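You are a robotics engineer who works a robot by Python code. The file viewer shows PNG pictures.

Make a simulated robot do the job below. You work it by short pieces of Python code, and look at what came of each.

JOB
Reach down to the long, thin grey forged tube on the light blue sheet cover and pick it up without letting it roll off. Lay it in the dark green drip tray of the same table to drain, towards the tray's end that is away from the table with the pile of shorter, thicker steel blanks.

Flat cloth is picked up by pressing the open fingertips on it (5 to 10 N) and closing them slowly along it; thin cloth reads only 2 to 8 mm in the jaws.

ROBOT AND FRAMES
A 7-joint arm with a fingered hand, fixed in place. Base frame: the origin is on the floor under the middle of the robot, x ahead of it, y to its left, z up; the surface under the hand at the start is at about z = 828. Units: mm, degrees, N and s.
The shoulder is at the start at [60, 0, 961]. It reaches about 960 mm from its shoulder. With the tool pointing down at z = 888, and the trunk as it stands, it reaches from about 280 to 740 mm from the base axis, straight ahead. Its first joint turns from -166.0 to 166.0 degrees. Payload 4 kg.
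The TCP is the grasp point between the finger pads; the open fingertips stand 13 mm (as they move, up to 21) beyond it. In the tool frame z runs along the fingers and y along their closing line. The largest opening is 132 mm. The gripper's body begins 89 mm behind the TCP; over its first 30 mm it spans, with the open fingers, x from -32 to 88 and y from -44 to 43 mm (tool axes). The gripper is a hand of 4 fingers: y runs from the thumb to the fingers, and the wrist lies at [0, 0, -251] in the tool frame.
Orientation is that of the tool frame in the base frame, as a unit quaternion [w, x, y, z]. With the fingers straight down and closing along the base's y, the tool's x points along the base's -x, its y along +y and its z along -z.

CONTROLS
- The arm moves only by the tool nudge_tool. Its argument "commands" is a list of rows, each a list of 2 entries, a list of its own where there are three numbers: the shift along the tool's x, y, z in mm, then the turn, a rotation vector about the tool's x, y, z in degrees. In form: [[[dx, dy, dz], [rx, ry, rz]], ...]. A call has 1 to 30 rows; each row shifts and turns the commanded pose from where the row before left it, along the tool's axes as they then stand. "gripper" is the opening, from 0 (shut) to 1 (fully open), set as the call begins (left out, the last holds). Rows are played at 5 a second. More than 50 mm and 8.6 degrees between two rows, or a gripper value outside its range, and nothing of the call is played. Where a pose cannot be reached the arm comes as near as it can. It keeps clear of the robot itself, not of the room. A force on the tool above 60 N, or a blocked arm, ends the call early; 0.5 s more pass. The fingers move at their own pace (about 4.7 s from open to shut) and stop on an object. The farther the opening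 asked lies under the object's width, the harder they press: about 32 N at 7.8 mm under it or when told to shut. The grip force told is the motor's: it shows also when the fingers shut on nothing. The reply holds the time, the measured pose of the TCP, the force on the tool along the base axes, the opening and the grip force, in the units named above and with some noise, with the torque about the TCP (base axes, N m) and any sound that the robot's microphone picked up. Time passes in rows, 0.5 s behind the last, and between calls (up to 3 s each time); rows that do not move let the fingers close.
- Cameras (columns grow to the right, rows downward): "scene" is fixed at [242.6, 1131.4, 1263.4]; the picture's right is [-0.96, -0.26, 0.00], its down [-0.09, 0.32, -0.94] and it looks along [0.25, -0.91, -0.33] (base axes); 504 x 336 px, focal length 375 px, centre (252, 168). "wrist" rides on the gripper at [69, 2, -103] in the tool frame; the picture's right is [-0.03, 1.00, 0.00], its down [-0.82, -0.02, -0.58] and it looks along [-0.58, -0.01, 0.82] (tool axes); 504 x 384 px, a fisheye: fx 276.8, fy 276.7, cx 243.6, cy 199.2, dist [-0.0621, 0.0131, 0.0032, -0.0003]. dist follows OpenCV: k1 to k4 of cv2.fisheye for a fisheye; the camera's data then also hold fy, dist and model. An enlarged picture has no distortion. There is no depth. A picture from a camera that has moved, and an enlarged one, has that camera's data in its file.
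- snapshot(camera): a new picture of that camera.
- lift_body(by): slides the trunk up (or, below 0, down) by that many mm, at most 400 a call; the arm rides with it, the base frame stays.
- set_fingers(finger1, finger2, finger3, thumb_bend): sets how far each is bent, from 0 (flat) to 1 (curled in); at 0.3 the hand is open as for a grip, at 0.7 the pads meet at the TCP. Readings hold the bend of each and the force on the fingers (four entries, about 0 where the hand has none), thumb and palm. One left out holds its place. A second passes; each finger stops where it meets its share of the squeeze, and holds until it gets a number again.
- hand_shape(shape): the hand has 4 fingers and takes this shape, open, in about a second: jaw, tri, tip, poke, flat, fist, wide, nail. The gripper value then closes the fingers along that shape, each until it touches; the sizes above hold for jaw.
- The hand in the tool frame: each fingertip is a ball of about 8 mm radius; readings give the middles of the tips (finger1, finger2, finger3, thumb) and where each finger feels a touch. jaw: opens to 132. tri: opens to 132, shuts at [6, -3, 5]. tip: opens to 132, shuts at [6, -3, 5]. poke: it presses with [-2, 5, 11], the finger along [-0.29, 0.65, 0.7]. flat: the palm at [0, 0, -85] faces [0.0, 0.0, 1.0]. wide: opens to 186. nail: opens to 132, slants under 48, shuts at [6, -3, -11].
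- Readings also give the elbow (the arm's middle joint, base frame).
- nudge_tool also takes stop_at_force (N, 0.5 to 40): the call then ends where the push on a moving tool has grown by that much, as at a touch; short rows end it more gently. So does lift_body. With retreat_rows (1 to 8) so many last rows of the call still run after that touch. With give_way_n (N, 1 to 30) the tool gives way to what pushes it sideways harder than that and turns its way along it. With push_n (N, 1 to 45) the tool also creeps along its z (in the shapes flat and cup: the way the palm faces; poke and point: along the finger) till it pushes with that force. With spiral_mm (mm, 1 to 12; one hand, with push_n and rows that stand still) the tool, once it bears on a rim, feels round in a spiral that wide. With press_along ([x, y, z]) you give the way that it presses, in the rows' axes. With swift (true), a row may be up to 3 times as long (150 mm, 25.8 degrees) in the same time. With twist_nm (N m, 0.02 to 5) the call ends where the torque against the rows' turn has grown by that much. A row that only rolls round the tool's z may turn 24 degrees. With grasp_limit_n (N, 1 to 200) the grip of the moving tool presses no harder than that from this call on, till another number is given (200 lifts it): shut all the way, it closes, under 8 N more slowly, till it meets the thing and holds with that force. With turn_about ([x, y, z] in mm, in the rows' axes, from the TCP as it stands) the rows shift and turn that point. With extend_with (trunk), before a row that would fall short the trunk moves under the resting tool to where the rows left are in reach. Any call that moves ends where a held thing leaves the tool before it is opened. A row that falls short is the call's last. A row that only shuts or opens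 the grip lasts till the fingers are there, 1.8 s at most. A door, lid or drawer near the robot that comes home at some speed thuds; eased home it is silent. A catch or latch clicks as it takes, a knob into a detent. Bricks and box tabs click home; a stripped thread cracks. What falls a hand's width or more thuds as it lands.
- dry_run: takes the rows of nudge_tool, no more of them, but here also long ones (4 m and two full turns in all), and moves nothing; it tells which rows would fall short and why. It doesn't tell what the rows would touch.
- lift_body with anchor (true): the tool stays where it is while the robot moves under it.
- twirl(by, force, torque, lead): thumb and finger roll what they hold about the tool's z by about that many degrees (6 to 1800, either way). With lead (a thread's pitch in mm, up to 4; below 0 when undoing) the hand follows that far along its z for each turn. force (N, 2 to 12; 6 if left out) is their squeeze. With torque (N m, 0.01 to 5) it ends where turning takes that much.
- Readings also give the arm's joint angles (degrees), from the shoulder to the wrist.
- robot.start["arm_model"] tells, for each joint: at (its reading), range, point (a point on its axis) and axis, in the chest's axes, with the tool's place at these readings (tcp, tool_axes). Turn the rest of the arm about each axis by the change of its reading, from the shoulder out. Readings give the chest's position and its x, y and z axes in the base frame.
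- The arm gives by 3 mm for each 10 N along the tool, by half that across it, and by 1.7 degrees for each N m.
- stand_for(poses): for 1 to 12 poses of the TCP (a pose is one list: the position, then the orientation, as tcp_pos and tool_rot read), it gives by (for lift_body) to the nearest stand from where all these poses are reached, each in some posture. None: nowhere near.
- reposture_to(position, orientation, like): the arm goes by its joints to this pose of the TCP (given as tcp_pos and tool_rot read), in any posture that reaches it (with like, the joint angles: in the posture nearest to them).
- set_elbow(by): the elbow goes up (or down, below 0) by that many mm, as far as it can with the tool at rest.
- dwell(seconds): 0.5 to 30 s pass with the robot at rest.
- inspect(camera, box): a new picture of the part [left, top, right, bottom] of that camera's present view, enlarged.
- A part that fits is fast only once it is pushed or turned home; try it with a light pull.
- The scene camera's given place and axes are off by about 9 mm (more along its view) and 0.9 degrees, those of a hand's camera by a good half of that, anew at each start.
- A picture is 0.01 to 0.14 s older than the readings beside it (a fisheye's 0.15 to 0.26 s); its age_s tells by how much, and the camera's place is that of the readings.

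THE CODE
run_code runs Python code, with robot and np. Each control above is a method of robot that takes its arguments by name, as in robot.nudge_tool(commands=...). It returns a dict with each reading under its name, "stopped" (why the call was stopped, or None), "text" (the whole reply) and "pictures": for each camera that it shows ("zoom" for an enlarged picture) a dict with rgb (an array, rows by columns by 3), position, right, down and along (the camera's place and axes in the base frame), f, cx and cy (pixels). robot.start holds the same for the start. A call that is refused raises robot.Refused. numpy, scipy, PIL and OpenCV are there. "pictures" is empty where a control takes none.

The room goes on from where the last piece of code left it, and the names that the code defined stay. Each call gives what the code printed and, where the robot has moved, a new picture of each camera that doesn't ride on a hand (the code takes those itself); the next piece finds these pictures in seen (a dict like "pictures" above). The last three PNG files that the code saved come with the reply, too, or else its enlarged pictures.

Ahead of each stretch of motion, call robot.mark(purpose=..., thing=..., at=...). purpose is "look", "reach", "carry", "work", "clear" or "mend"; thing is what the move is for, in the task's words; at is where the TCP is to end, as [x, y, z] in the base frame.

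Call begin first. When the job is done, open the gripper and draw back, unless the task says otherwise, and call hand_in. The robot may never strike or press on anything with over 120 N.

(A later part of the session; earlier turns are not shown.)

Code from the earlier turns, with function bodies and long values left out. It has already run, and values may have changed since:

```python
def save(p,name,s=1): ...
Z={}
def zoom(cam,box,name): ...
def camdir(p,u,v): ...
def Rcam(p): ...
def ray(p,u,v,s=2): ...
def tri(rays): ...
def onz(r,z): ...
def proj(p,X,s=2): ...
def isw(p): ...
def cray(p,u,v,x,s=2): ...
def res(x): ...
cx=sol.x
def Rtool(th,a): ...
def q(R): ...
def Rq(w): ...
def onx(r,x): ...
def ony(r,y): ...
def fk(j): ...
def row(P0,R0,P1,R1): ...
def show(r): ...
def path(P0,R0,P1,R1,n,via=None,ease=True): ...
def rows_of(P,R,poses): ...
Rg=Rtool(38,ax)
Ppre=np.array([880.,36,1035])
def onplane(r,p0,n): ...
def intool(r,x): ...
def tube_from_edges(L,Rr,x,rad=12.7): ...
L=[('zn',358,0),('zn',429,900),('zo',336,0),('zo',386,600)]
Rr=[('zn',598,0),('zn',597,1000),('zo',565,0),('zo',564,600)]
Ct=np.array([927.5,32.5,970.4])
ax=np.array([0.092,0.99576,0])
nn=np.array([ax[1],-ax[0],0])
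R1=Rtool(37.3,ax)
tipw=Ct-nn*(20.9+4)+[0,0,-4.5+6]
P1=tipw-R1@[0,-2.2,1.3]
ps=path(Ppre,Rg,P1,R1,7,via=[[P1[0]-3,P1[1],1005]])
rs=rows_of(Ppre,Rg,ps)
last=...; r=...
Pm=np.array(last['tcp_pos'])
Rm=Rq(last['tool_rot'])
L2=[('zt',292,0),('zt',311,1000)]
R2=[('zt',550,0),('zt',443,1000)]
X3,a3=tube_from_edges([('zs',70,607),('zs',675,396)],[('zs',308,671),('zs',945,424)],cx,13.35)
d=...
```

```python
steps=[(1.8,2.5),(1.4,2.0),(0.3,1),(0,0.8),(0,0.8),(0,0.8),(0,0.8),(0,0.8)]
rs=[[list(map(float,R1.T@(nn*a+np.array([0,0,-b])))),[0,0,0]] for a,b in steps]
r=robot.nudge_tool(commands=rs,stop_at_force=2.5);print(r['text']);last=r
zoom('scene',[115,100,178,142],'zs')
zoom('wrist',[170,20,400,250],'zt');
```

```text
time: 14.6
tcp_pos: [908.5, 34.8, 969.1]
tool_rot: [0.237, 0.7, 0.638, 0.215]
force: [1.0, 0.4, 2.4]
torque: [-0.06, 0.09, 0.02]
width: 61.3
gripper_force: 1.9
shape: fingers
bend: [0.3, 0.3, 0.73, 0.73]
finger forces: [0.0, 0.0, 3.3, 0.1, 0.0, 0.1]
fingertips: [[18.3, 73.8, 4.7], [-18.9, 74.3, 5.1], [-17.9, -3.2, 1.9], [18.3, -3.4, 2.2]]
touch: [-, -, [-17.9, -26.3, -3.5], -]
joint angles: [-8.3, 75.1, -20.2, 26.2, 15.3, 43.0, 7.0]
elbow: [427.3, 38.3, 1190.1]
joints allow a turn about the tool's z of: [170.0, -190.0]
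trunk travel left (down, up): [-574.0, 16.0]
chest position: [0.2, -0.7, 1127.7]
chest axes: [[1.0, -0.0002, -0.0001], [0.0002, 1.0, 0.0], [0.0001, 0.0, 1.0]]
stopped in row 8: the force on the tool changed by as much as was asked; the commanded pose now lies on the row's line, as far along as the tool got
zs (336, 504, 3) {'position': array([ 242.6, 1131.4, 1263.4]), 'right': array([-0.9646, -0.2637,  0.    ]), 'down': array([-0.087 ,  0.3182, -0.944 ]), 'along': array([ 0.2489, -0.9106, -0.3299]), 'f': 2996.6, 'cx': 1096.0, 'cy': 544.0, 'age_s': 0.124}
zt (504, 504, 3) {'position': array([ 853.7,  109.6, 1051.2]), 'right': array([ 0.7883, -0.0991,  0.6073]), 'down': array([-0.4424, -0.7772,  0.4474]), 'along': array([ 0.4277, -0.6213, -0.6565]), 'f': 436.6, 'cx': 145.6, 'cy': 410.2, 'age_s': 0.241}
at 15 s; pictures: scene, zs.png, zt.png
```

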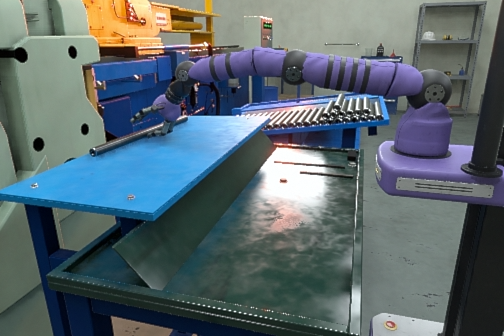

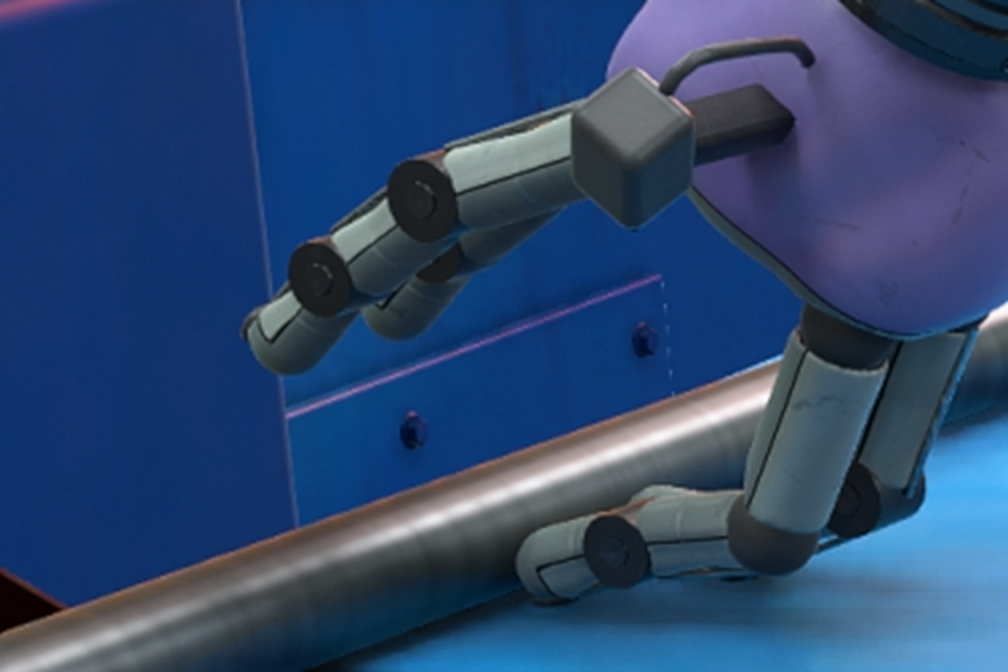

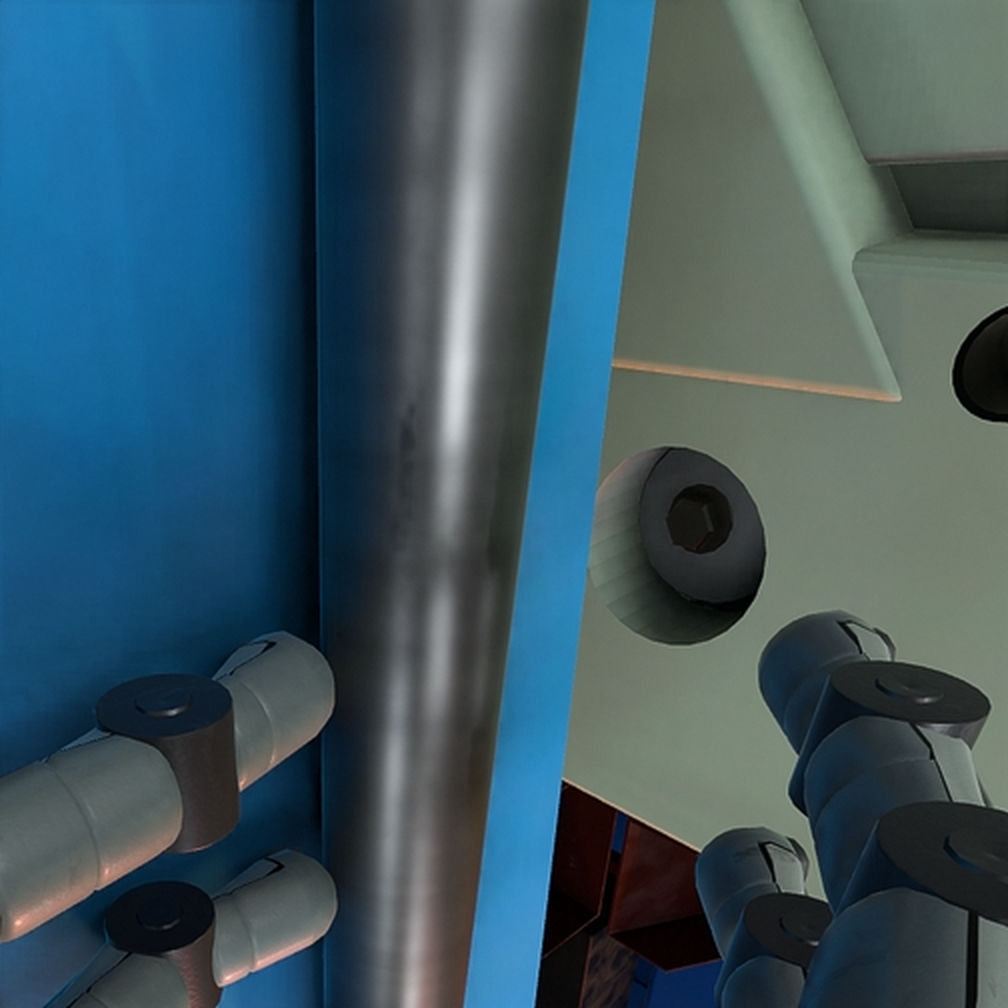

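```python
r=robot.set_fingers(finger1=0.62,finger2=0.62);print(r['text']);last=r
zoom('scene',[115,100,178,142],'zs')
zoom('wrist',[170,20,400,250],'zt');
```

```text
time: 15.8
tcp_pos: [908.6, 34.3, 970.3]
tool_rot: [0.24, 0.7, 0.637, 0.217]
force: [1.3, 0.5, 6.7]
mean force: [1.15, -0.16, 3.07]
torque: [-0.02, -0.13, 0.0]
width: 22.5
gripper_force: 7.0
shape: fingers
bend: [0.55, 0.55, 0.72, 0.7]
finger forces: [4.9, 5.1, 1.8, 0.0, 3.1, 0.0]
fingertips: [[17.5, 31.8, 9.0], [-18.0, 32.4, 9.6], [-18.4, -4.6, 1.4], [17.8, -5.8, 3.9]]
touch: [[17.6, 25.7, 9.8], [-18.0, 26.3, 10.3], [-18.1, 0.8, 4.6], [17.2, 0.4, 5.9]]
joint angles: [-8.3, 75.0, -20.2, 26.4, 15.3, 42.6, 7.0]
elbow: [424.2, 38.7, 1192.1]
trunk travel left (down, up): [-574.0, 16.0]
chest position: [-0.0, -0.7, 1127.8]
chest axes: [[1.0, -0.0002, 0.0001], [0.0002, 1.0, 0.0], [-0.0001, 0.0, 1.0]]
zs (336, 504, 3) {'position': array([ 242.6, 1131.4, 1263.4]), 'right': array([-0.9646, -0.2637,  0.    ]), 'down': array([-0.087 ,  0.3182, -0.944 ]), 'along': array([ 0.2489, -0.9106, -0.3299]), 'f': 2996.6, 'cx': 1096.0, 'cy': 544.0, 'age_s': 0.089}
zt (504, 504, 3) {'position': array([ 854.6,  108.5, 1053.6]), 'right': array([ 0.7837, -0.1006,  0.6129]), 'down': array([-0.4472, -0.7762,  0.4444]), 'along': array([ 0.4309, -0.6224, -0.6534]), 'f': 436.6, 'cx': 145.6, 'cy': 410.2, 'age_s': 0.24}
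at 16 s; pictures: scene, zs.png, zt.png
```

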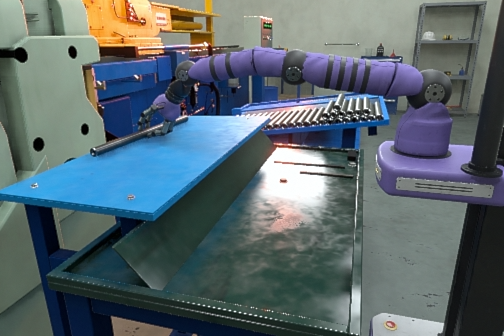

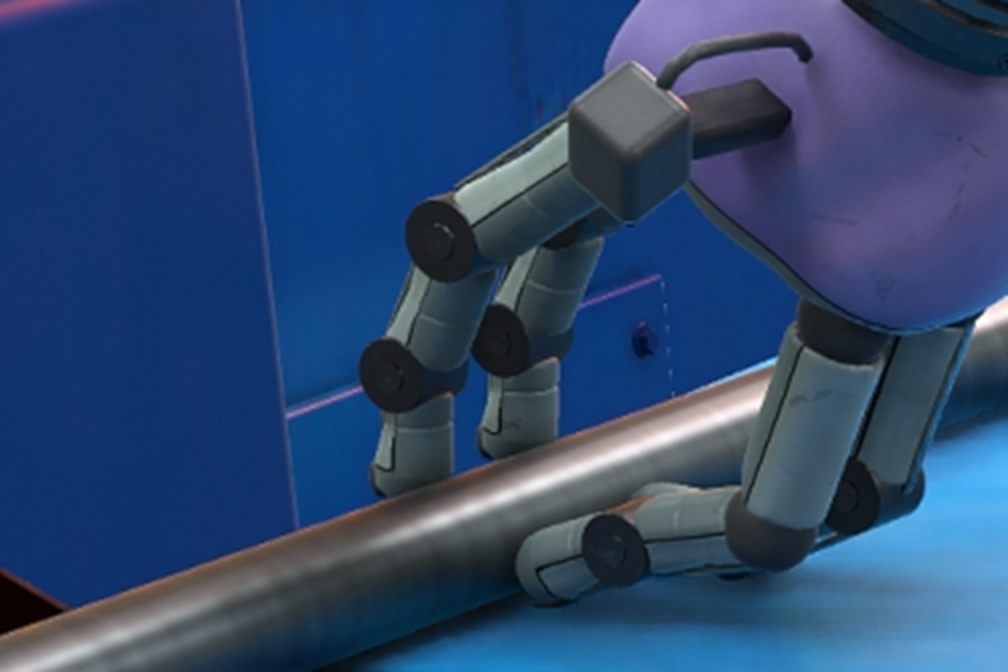

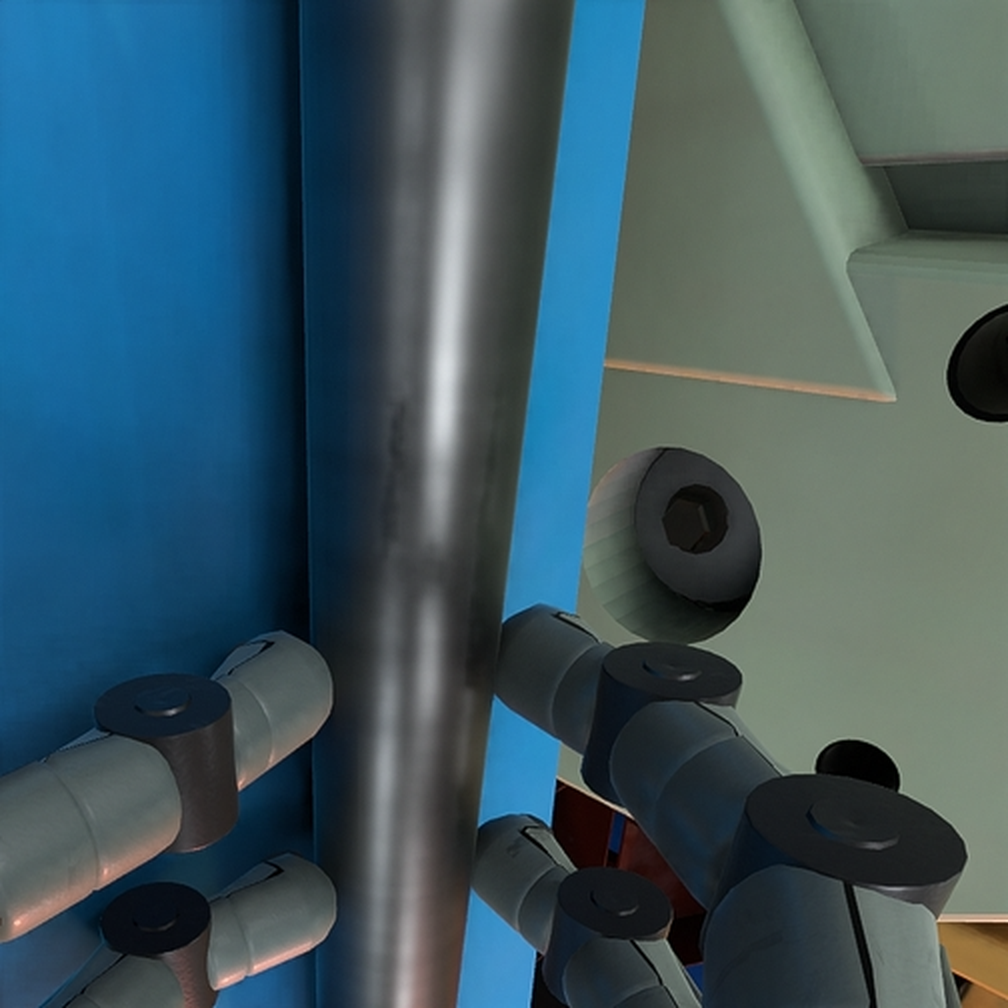

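```python
r=robot.snapshot(camera='wrist');print(r['text'])
```

```text
taken
at 16 s; pictures: none, as the robot has not moved
```

```python
r=robot.set_fingers(finger1=0.75,finger2=0.75,finger3=0.85,thumb_bend=0.85);print(r['text']);last=r
zoom('scene',[115,100,178,142],'zs')
zoom('wrist',[170,20,400,250],'zt');
```

```text
time: 16.7
tcp_pos: [906.9, 34.2, 969.5]
tool_rot: [0.239, 0.7, 0.637, 0.217]
force: [-1.2, -0.1, 3.5]
mean force: [0.54, -0.01, 4.33]
torque: [-0.05, -0.05, 0.1]
width: 19.6
gripper_force: 19.8
shape: fingers
bend: [0.54, 0.54, 0.73, 0.71]
finger forces: [9.9, 9.8, 7.2, 0.1, 12.4, 0.0]
fingertips: [[17.5, 31.8, 9.0], [-18.0, 32.4, 9.6], [-19.0, -3.3, 0.6], [18.1, -1.2, 0.9]]
touch: [[18.1, 26.9, 11.2], [-17.6, 26.7, 9.4], [-18.5, 1.1, 7.1], [16.8, 3.0, 3.9]]
joint angles: [-8.3, 74.9, -20.1, 26.5, 15.3, 42.7, 6.8]
elbow: [424.2, 38.7, 1192.1]
trunk travel left (down, up): [-574.0, 16.0]
chest position: [-0.1, -0.6, 1127.7]
chest axes: [[1.0, -0.0002, 0.0002], [0.0002, 1.0, -0.0001], [-0.0002, 0.0001, 1.0]]
zs (336, 504, 3) {'position': array([ 242.6, 1131.4, 1263.4]), 'right': array([-0.9646, -0.2637,  0.    ]), 'down': array([-0.087 ,  0.3182, -0.944 ]), 'along': array([ 0.2489, -0.9106, -0.3299]), 'f': 2996.6, 'cx': 1096.0, 'cy': 544.0, 'age_s': 0.101}
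zt (504, 504, 3) {'position': array([ 853.3,  109.2, 1052.9]), 'right': array([ 0.7865, -0.0955,  0.6102]), 'down': array([-0.4418, -0.7775,  0.4477]), 'along': array([ 0.4316, -0.6216, -0.6537]), 'f': 436.6, 'cx': 145.6, 'cy': 410.2, 'age_s': 0.252}
at 17 s; pictures: scene, zs.png, zt.png
```

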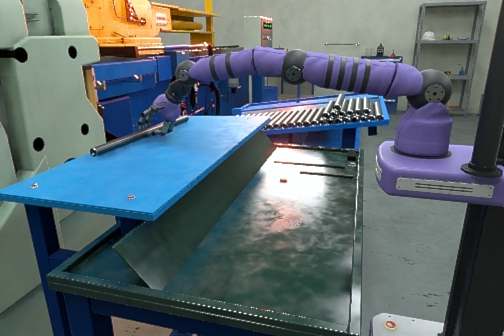

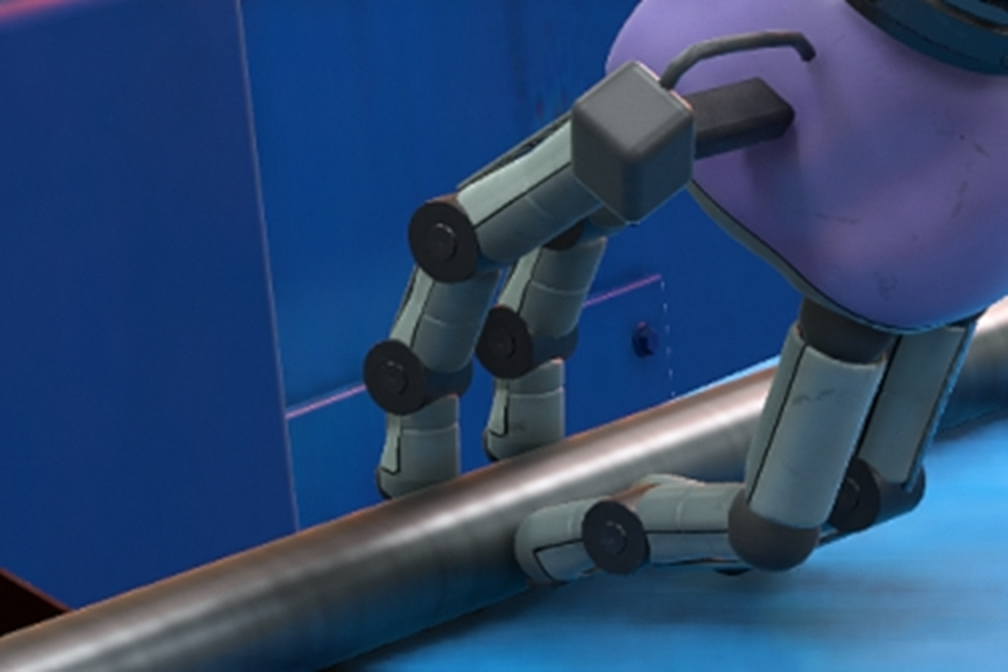

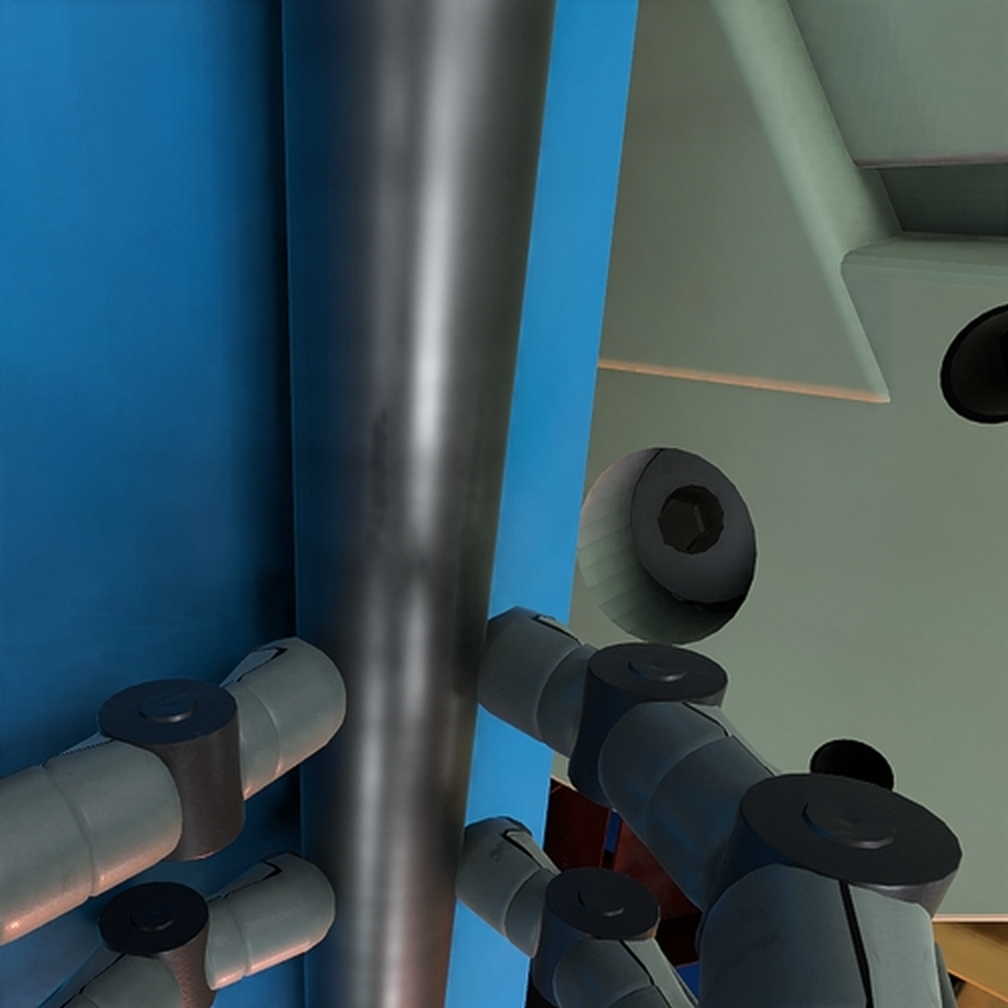

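```python
def tube_in_tool(L_,R_,rad=13.4):
    Pm=np.array(last['tcp_pos']);Rm=Rq(last['tool_rot'])
    X,a=tube_from_edges(L_,R_,cx,rad);X=X+a*((Pm-X)@Rm[:,0])/(a@Rm[:,0])
    return X.round(1),(Rm.T@(X-Pm)).round(1),(Rm.T@a).round(3)
print(tube_in_tool([('zt',282,0),('zt',303,1000)],[('zt',556,0),('zt',444,1000)]))
robot.mark(purpose='carry',thing='long thin grey forged tube',at=[390,350,850])
Rc=Rq(last['tool_rot'])
rs=[[list(map(float,Rc.T@(nn*a+np.array([0,0,b])))),[0,0,0]] for a,b in [(-0.5,2),(-0.5,2.5),(-0.5,2.5),(-0.5,2),(0,0),(0,0)]]
r=robot.nudge_tool(commands=rs);print(r['text']);last=r
zoom('scene',[115,100,178,142],'zs')
zoom('wrist',[170,20,400,250],'zt');zoom('scene',[70,100,200,180],'zu');
```

```text
(array([925.5,  32.4, 970.6]), array([-0. , 15.5, 10.6]), array([ 1.   , -0.002,  0.002]))
time: 18.7
tcp_pos: [907.9, 34.5, 985.2]
tool_rot: [0.243, 0.699, 0.636, 0.22]
force: [1.0, -0.4, 2.8]
mean force: [0.05, -0.45, 9.21]
torque: [-0.06, -0.01, 0.01]
width: 0.2
gripper_force: 0.0
shape: fingers
bend: [0.66, 0.67, 0.76, 0.78]
finger forces: [0.0, 0.0, 0.0, 0.0, 0.0, 0.1]
fingertips: [[17.2, 14.3, 5.0], [-18.4, 14.2, 4.9], [-18.0, 3.3, -1.4], [18.1, 8.2, -4.2]]
joint angles: [-8.8, 72.7, -20.1, 29.1, 15.2, 41.7, 6.6]
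elbow: [421.2, 44.6, 1202.8]
joints allow a turn about the tool's z of: [170.0, -190.0]
trunk travel left (down, up): [-574.0, 16.0]
chest position: [0.2, -0.7, 1127.6]
chest axes: [[1.0, -0.0002, 0.0], [0.0002, 1.0, 0.0], [0.0, 0.0, 1.0]]
stopped in row 6: the held thing left the tool; the commanded pose is now the measured one
zs (336, 504, 3) {'position': array([ 242.6, 1131.4, 1263.4]), 'right': array([-0.9646, -0.2637,  0.    ]), 'down': array([-0.087 ,  0.3182, -0.944 ]), 'along': array([ 0.2489, -0.9106, -0.3299]), 'f': 2996.6, 'cx': 1096.0, 'cy': 544.0, 'age_s': 0.122}
zt (504, 504, 3) {'position': array([ 851.7,  108.5, 1066.5]), 'right': array([ 0.7788, -0.0974,  0.6196]), 'down': array([-0.4485, -0.7771,  0.4415]), 'along': array([ 0.4385, -0.6217, -0.6489]), 'f': 436.6, 'cx': 145.6, 'cy': 410.2, 'age_s': 0.24}
zu (336, 504, 3) {'position': array([ 242.6, 1131.4, 1263.4]), 'right': array([-0.9646, -0.2637,  0.    ]), 'down': array([-0.087 ,  0.3182, -0.944 ]), 'along': array([ 0.2489, -0.9106, -0.3299]), 'f': 1452.2, 'cx': 705.6, 'cy': 276.6, 'age_s': 0.122}
at 19 s; pictures: scene, zs.png, zt.png, zu.png
```

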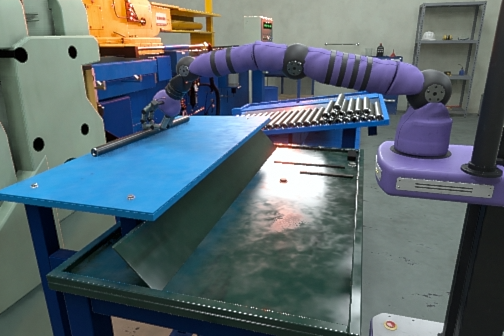

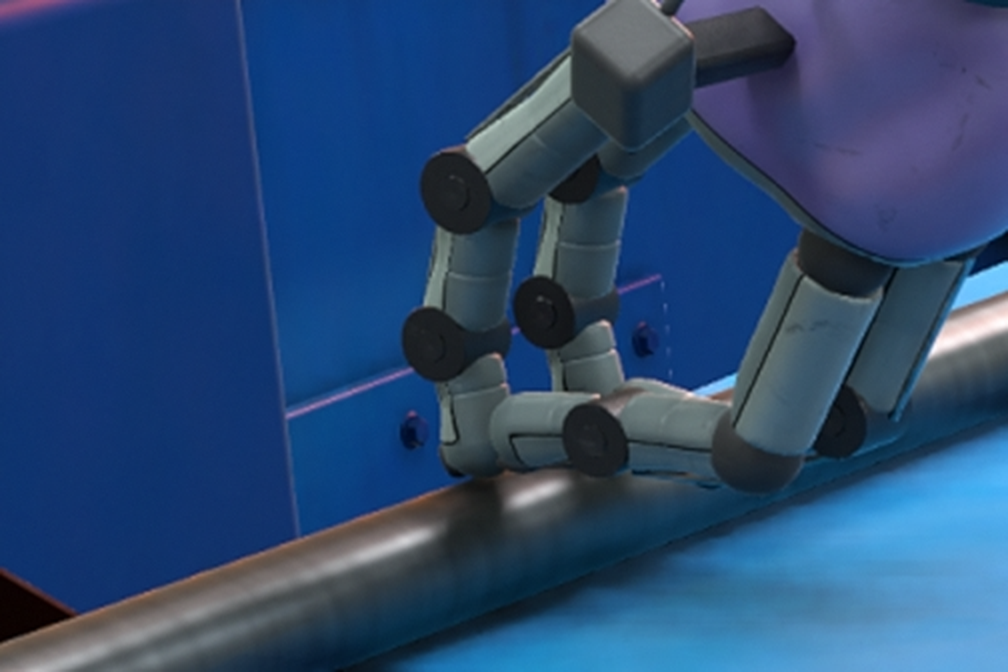

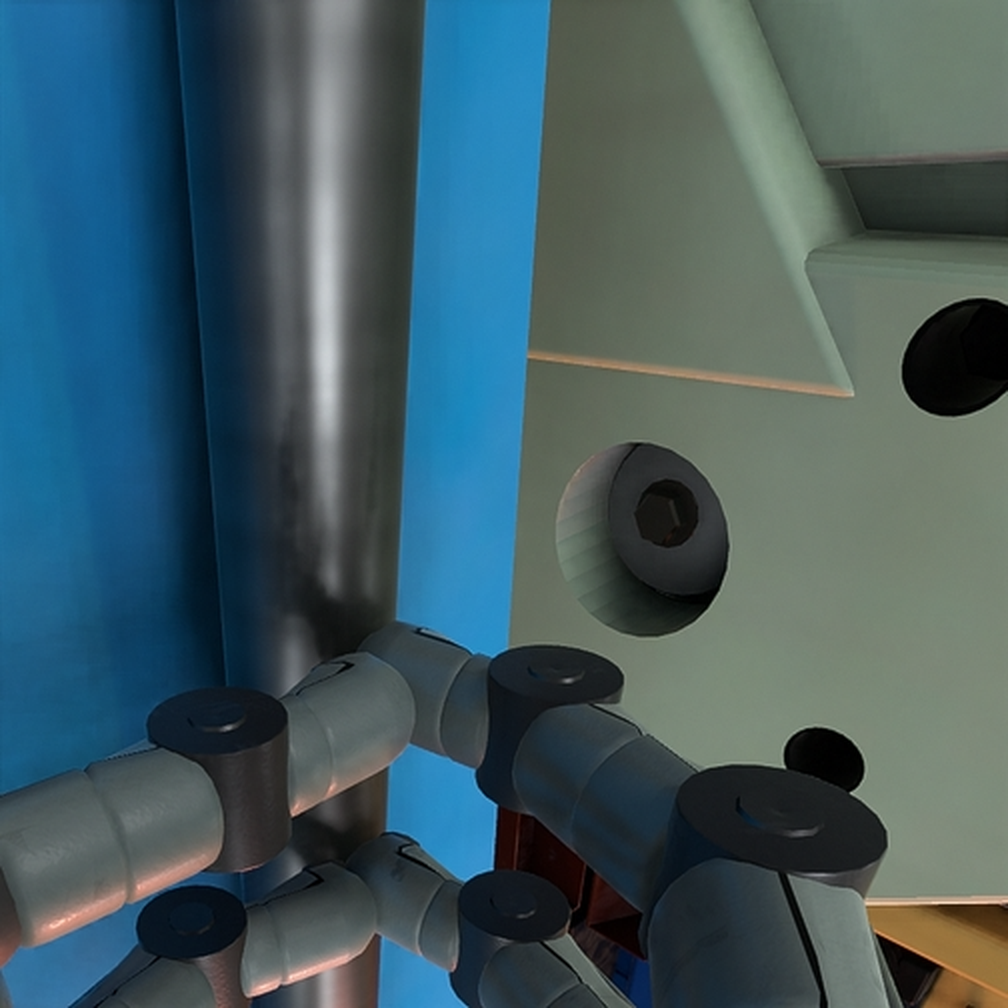

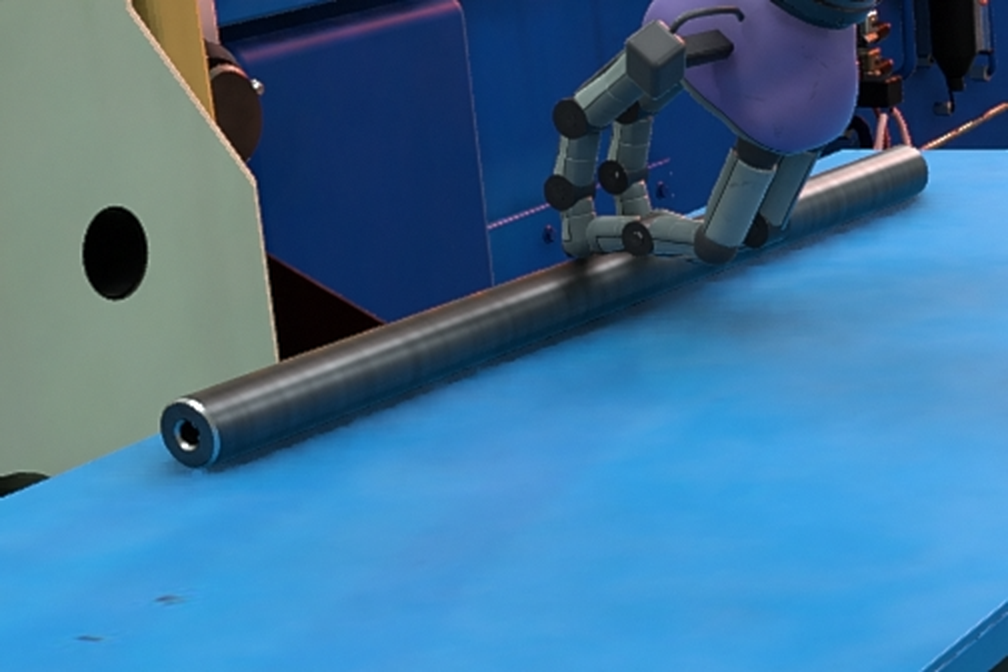

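```python
zoom('scene',[115,100,178,142],'zs')
zoom('wrist',[170,20,400,250],'zt');zoom('scene',[70,100,200,180],'zu');
```

```text
zs (336, 504, 3) {'position': array([ 242.6, 1131.4, 1263.4]), 'right': array([-0.9646, -0.2637,  0.    ]), 'down': array([-0.087 ,  0.3182, -0.944 ]), 'along': array([ 0.2489, -0.9106, -0.3299]), 'f': 2996.6, 'cx': 1096.0, 'cy': 544.0, 'age_s': 0.122}
zt (504, 504, 3) {'position': array([ 851.7,  108.5, 1066.5]), 'right': array([ 0.7788, -0.0974,  0.6196]), 'down': array([-0.4485, -0.7771,  0.4415]), 'along': array([ 0.4385, -0.6217, -0.6489]), 'f': 436.6, 'cx': 145.6, 'cy': 410.2, 'age_s': 0.24}
zu (336, 504, 3) {'position': array([ 242.6, 1131.4, 1263.4]), 'right': array([-0.9646, -0.2637,  0.    ]), 'down': array([-0.087 ,  0.3182, -0.944 ]), 'along': array([ 0.2489, -0.9106, -0.3299]), 'f': 1452.2, 'cx': 705.6, 'cy': 276.6, 'age_s': 0.122}
at 19 s; pictures: zs.png, zt.png, zu.png
```

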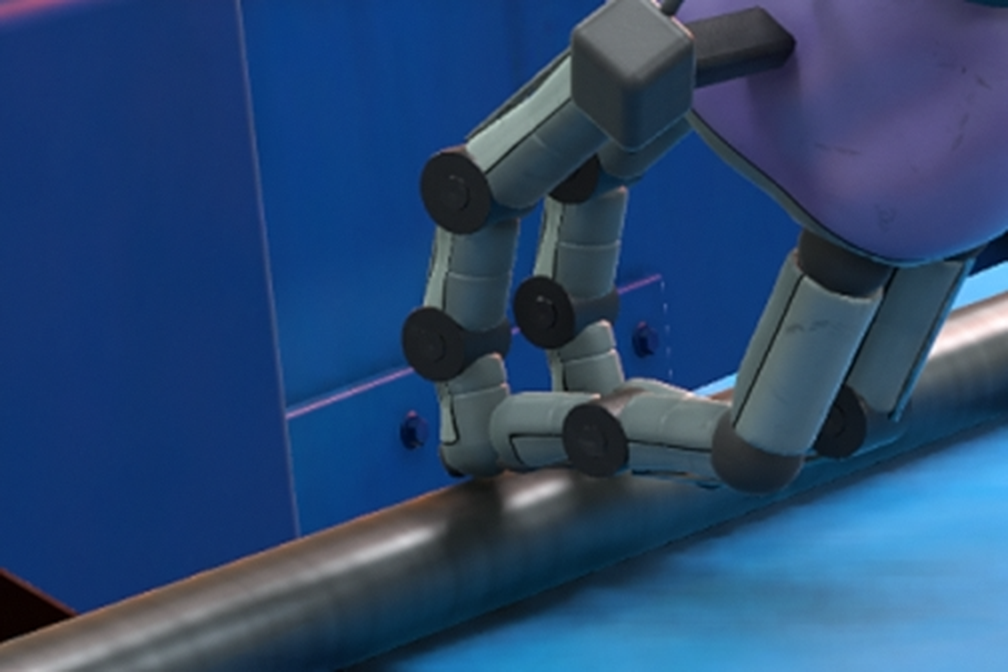

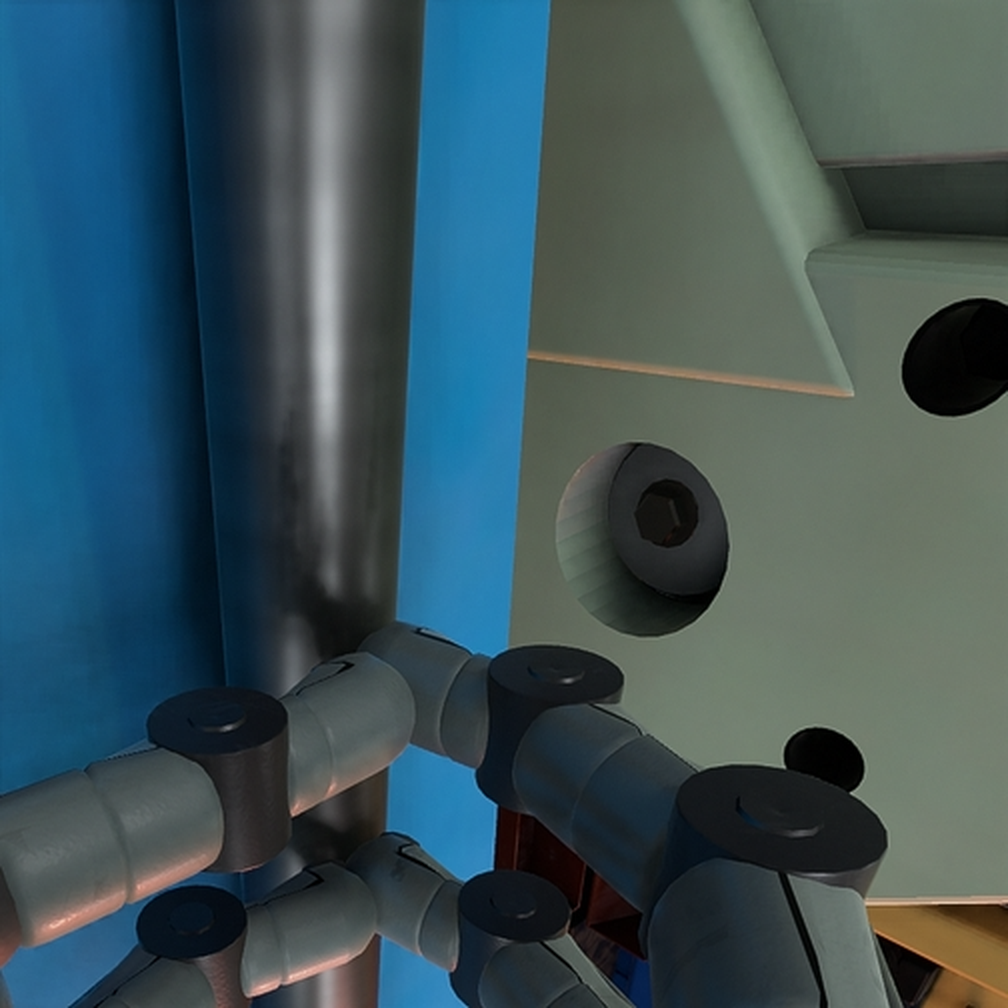

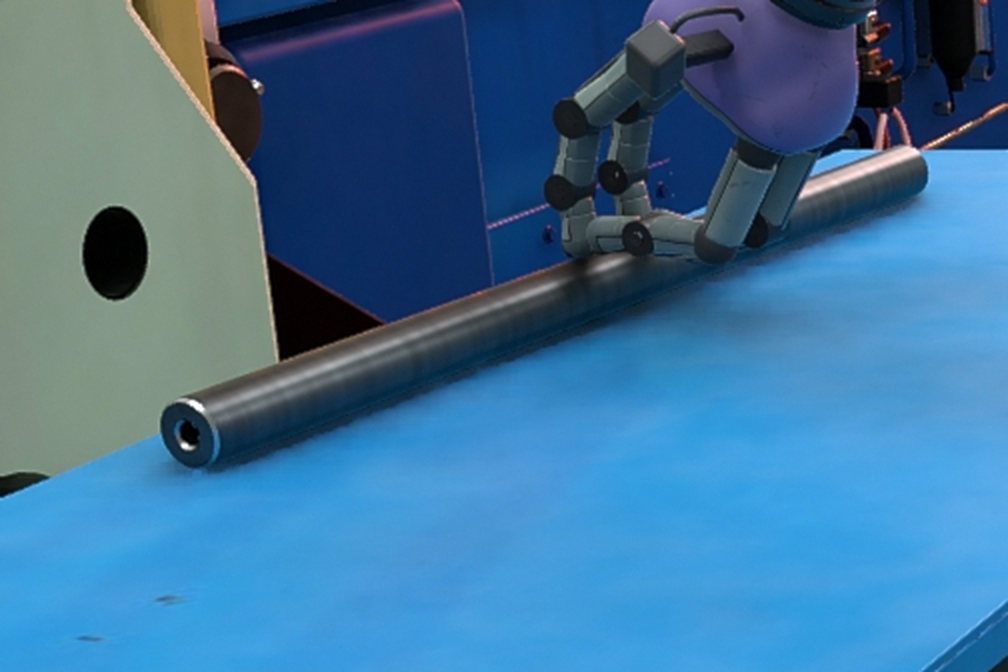

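```python
print(tube_in_tool([('zt',175,0),('zt',226,680)],[('zt',426,0),('zt',380,1000)]))
robot.mark(purpose='mend',thing='long thin grey forged tube',at=[745,49,968])
Rc=Rq(last['tool_rot'])
rs=[[list(map(float,Rc.T@np.array([0,0,5.]))),[0,0,0]]]
r=robot.nudge_tool(commands=rs);print(r['text']);last=r
r=robot.set_fingers(finger1=0.46,finger2=0.46,finger3=0.96,thumb_bend=0.96);print(r['text']);last=r
zoom('scene',[115,100,178,142],'zs')
zoom('wrist',[170,20,400,250],'zt');zoom('scene',[70,100,200,180],'zu');
```

```text
(array([922. ,  33.1, 970.7]), array([ 0. ,  2.2, 20.2]), array([ 1.   , -0.003,  0.006]))
time: 19.3
tcp_pos: [907.6, 34.8, 987.0]
tool_rot: [0.242, 0.699, 0.636, 0.219]
force: [0.2, -0.9, 0.8]
torque: [0.01, 0.02, 0.0]
width: 0.2
gripper_force: 0.0
shape: fingers
bend: [0.66, 0.67, 0.76, 0.78]
finger forces: [0.0, 0.0, 0.0, 0.0, 0.0, 0.0]
fingertips: [[17.2, 14.3, 5.0], [-18.1, 13.3, 5.1], [-17.8, 2.6, -1.9], [17.8, 7.4, -4.5]]
joint angles: [-8.6, 72.8, -20.1, 28.1, 15.2, 42.8, 6.7]
elbow: [420.9, 41.7, 1205.4]
joints allow a turn about the tool's z of: [170.0, -190.0]
trunk travel left (down, up): [-574.0, 16.0]
chest position: [0.3, -0.6, 1127.7]
chest axes: [[1.0, -0.0002, -0.0002], [0.0002, 1.0, -0.0001], [0.0002, 0.0001, 1.0]]
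time: 20.6
tcp_pos: [907.7, 34.8, 987.2]
tool_rot: [0.242, 0.699, 0.636, 0.219]
force: [-0.7, -0.3, 0.0]
mean force: [0.08, -0.24, 0.06]
torque: [-0.02, 0.03, 0.02]
width: 29.8
gripper_force: 0.0
shape: fingers
bend: [0.46, 0.46, 0.91, 1.0]
finger forces: [0.0, 0.1, 0.0, 0.0, 0.0, 0.0]
fingertips: [[17.8, 46.8, 5.2], [-18.2, 47.2, 5.2], [-17.7, 21.0, -27.0], [17.3, 25.8, -34.7]]
joint angles: [-8.6, 72.8, -20.1, 28.1, 15.2, 42.7, 6.7]
elbow: [420.9, 41.7, 1205.4]
trunk travel left (down, up): [-574.0, 16.0]
chest position: [0.4, -0.6, 1127.7]
chest axes: [[1.0, -0.0002, -0.0003], [0.0002, 1.0, -0.0001], [0.0003, 0.0001, 1.0]]
zs (336, 504, 3) {'position': array([ 242.6, 1131.4, 1263.4]), 'right': array([-0.9646, -0.2637,  0.    ]), 'down': array([-0.087 ,  0.3182, -0.944 ]), 'along': array([ 0.2489, -0.9106, -0.3299]), 'f': 2996.6, 'cx': 1096.0, 'cy': 544.0, 'age_s': 0.067}
zt (504, 504, 3) {'position': array([ 853.,  109., 1070.]), 'right': array([ 0.7806, -0.0969,  0.6175]), 'down': array([-0.448 , -0.7756,  0.4446]), 'along': array([ 0.4359, -0.6237, -0.6488]), 'f': 436.6, 'cx': 145.6, 'cy': 410.2, 'age_s': 0.252}
zu (336, 504, 3) {'position': array([ 242.6, 1131.4, 1263.4]), 'right': array([-0.9646, -0.2637,  0.    ]), 'down': array([-0.087 ,  0.3182, -0.944 ]), 'along': array([ 0.2489, -0.9106, -0.3299]), 'f': 1452.2, 'cx': 705.6, 'cy': 276.6, 'age_s': 0.067}
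at 21 s; pictures: scene, zs.png, zt.png, zu.png
```

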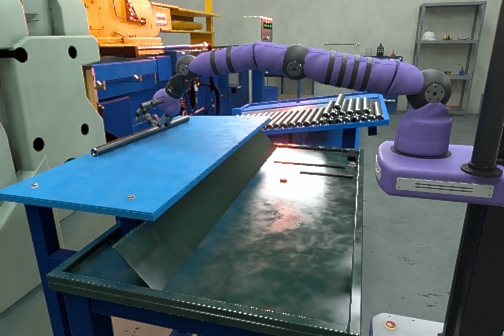

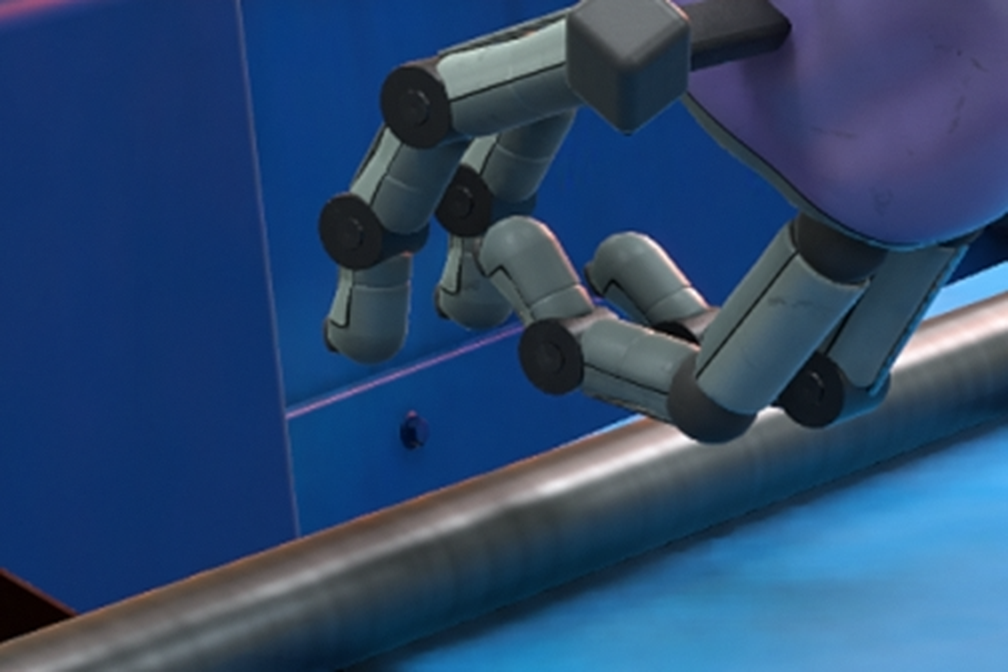

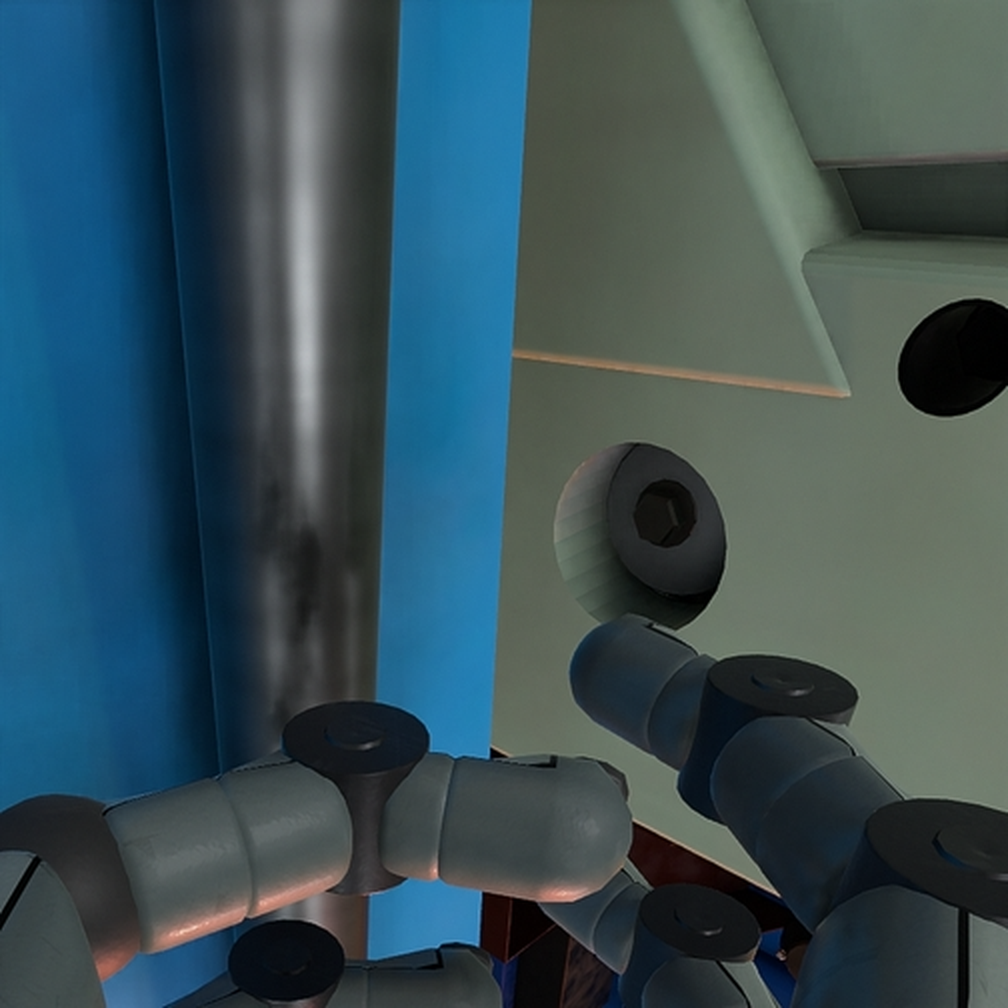

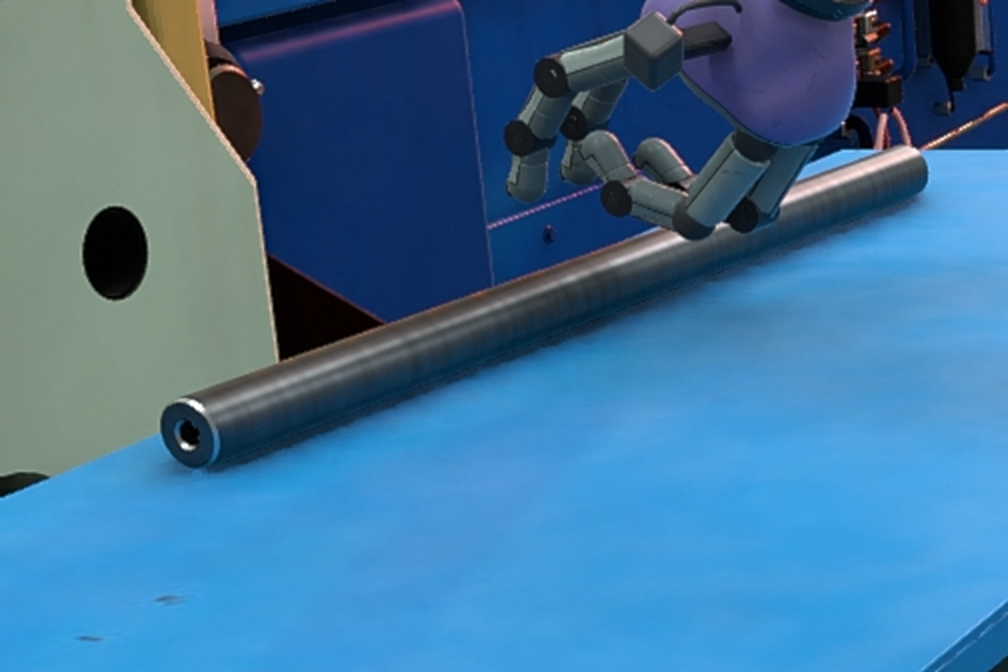

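```python
Pm=np.array(last['tcp_pos']);Rm=Rq(last['tool_rot'])
G={}
for nm,uv,x in(('f1 tip',(368,322),18),('th tip',(520,256),18),('th dist',(550,357),27),('th mid',(711,399),18),('f3 tip',(628,270),-18),('f3 dist',(680,357),-9),('f3 mid',(806,391),-8)):
    G[nm]=intool(cray(Z['zs'],*uv,cx),x)[0]
off=np.array([18,47,5.2])-G['f1 tip'];print(off)
for k in G:
    G[k]=G[k]+off
    print(k,G[k].round(1),[(th,round(G[k][1]*np.cos(np.radians(th))+G[k][2]*np.sin(np.radians(th)),1),round(G[k][1]*np.sin(np.radians(th))-G[k][2]*np.cos(np.radians(th)),1)) for th in (34,28,20,10,0)])
Ct=np.array([922.,33.1,970.7])
for th in (32,33,34,35):
    R=Rtool(th,ax);P=Ct+nn*26+[0,0,4]-R@[0,47,5.2];W=P-251*R[:,2];print(th,P.round(1),np.linalg.norm(W-[60,0,1127.7]))
```

```text
[0.  1.  4.6]
f1 tip [18.  47.   5.2] [(34, np.float64(41.9), np.float64(22.0)), (28, np.float64(43.9), np.float64(17.5)), (20, np.float64(45.9), np.float64(11.2)), (10, np.float64(47.2), np.float64(3.0)), (0, np.float64(47.0), np.float64(-5.2))]
th tip [ 18.   25.8 -32.3] [(34, np.float64(3.3), np.float64(41.2)), (28, np.float64(7.6), np.float64(40.6)), (20, np.float64(13.2), np.float64(39.2)), (10, np.float64(19.8), np.float64(36.3)), (0, np.float64(25.8), np.float64(32.3))]
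th dist [ 27.    5.2 -25.1] [(34, np.float64(-9.7), np.float64(23.7)), (28, np.float64(-7.2), np.float64(24.6)), (20, np.float64(-3.7), np.float64(25.4)), (10, np.float64(0.8), np.float64(25.6)), (0, np.float64(5.2), np.float64(25.1))]
th mid [ 18.  -24.9 -38.2] [(34, np.float64(-42.0), np.float64(17.7)), (28, np.float64(-39.9), np.float64(22.0)), (20, np.float64(-36.5), np.float64(27.4)), (10, np.float64(-31.2), np.float64(33.3)), (0, np.float64(-24.9), np.float64(38.2))]
f3 tip [-18.   19.9 -24.7] [(34, np.float64(2.7), np.float64(31.6)), (28, np.float64(6.0), np.float64(31.2)), (20, np.float64(10.3), np.float64(30.0)), (10, np.float64(15.3), np.float64(27.8)), (0, np.float64(19.9), np.float64(24.7))]
f3 dist [ -9.   -3.5 -23.3] [(34, np.float64(-15.9), np.float64(17.4)), (28, np.float64(-14.0), np.float64(18.9)), (20, np.float64(-11.3), np.float64(20.7)), (10, np.float64(-7.5), np.float64(22.3)), (0, np.float64(-3.5), np.float64(23.3))]
f3 mid [ -8.  -31.  -38.8] [(34, np.float64(-47.4), np.float64(14.8)), (28, np.float64(-45.6), np.float64(19.7)), (20, np.float64(-42.4), np.float64(25.9)), (10, np.float64(-37.3), np.float64(32.8)), (0, np.float64(-31.0), np.float64(38.8))]
32 [905.5  34.6 954.2] 715.6329721802741
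33 [905.8  34.6 953.5] 712.1847774388306
34 [906.2  34.6 952.7] 708.8000329355897
35 [906.6  34.5 952. ] 705.4806902853521
at 21 s; pictures: none, as the robot has not moved
```

```python
def hook(dx,dz,th):
    R=Rtool(th,ax);return Ct+nn*dx+np.array([0,0,dz])-R@[0,47,5.2],R
way=[(25.5,33,37.6),(25,24,37),(24.7,16,36.5),(24.3,10,36.1),(21,8.5,35.4),(17,7,34.5),(12.5,5,33.4),(8,3.5,32.3),(3.5,2,31.2),(-1,1,30.1),(-5.5,0.5,29),(-10,0,27.9),(-14.5,0,26.8),(-18,0,26)]
ps=[hook(*w) for w in way]
print([round(float(np.linalg.norm(P-251*R[:,2]-[60,0,1127.7]))) for P,R in ps])
rs=rows_of(Pm,Rm,ps)
d=robot.dry_run(commands=rs)['text'];print(d)
if d.startswith('every'):
    r=robot.nudge_tool(commands=rs,stop_at_force=18);print(r['text']);last=r;print(ps[-1][0],q(ps[-1][1]))
    zoom('scene',[125,100,188,142],'zs')
    W3=robot.snapshot(camera='wrist')['pictures']['wrist'];save(W3,'w3.png',2)
    zoom('scene',[70,100,220,180],'zu');
```

```text
[698, 699, 700, 700, 699, 698, 698, 697, 696, 696, 695, 695, 694, 694]
every row is in reach
fingertips at the last pose, as now bent (base frame): [[906.0, 53.0, 971.0], [902.0, 17.0, 972.0], [865.0, 20.0, 989.0], [870.0, 56.0, 998.0]]
time: 24.3
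tcp_pos: [862.6, 38.3, 968.8]
tool_rot: [0.178, 0.717, 0.654, 0.163]
force: [2.2, -1.1, 16.7]
torque: [0.03, -0.7, 0.0]
width: 27.5
gripper_force: 8.3
shape: fingers
bend: [0.47, 0.47, 0.96, 1.0]
finger forces: [9.7, 7.1, 0.1, 0.0, 0.0, 0.0]
fingertips: [[17.8, 47.9, 4.6], [-18.4, 45.8, 3.4], [-17.9, 21.1, -37.5], [16.7, 26.3, -31.4]]
touch: [[19.0, 43.1, 9.0], [-18.4, 42.0, 7.3], -, -]
joint angles: [-9.0, 70.0, -18.3, 33.2, 15.2, 50.6, 5.1]
elbow: [416.5, 45.3, 1222.5]
joints allow a turn about the tool's z of: [170.0, -190.0]
trunk travel left (down, up): [-574.0, 16.0]
chest position: [0.4, -0.6, 1128.6]
chest axes: [[1.0, -0.0002, 0.0013], [0.0002, 1.0, 0.0001], [-0.0013, -0.0001, 1.0]]
[859.74229058  38.85209816 954.77028514] [0.16622040506106503, 0.7199796743357432, 0.6565259261392352, 0.15157095299480025]
zs (336, 504, 3) {'position': array([ 242.6, 1131.4, 1263.4]), 'right': array([-0.9646, -0.2637,  0.    ]), 'down': array([-0.087 ,  0.3182, -0.944 ]), 'along': array([ 0.2489, -0.9106, -0.3299]), 'f': 2996.6, 'cx': 1016.0, 'cy': 544.0, 'age_s': 0.084}
zu (336, 504, 3) {'position': array([ 242.6, 1131.4, 1263.4]), 'right': array([-0.9646, -0.2637,  0.    ]), 'down': array([-0.087 ,  0.3182, -0.944 ]), 'along': array([ 0.2489, -0.9106, -0.3299]), 'f': 1258.6, 'cx': 611.5, 'cy': 262.1, 'age_s': 0.084}
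at 24 s; pictures: scene, zs.png, w3.png, zu.png
```

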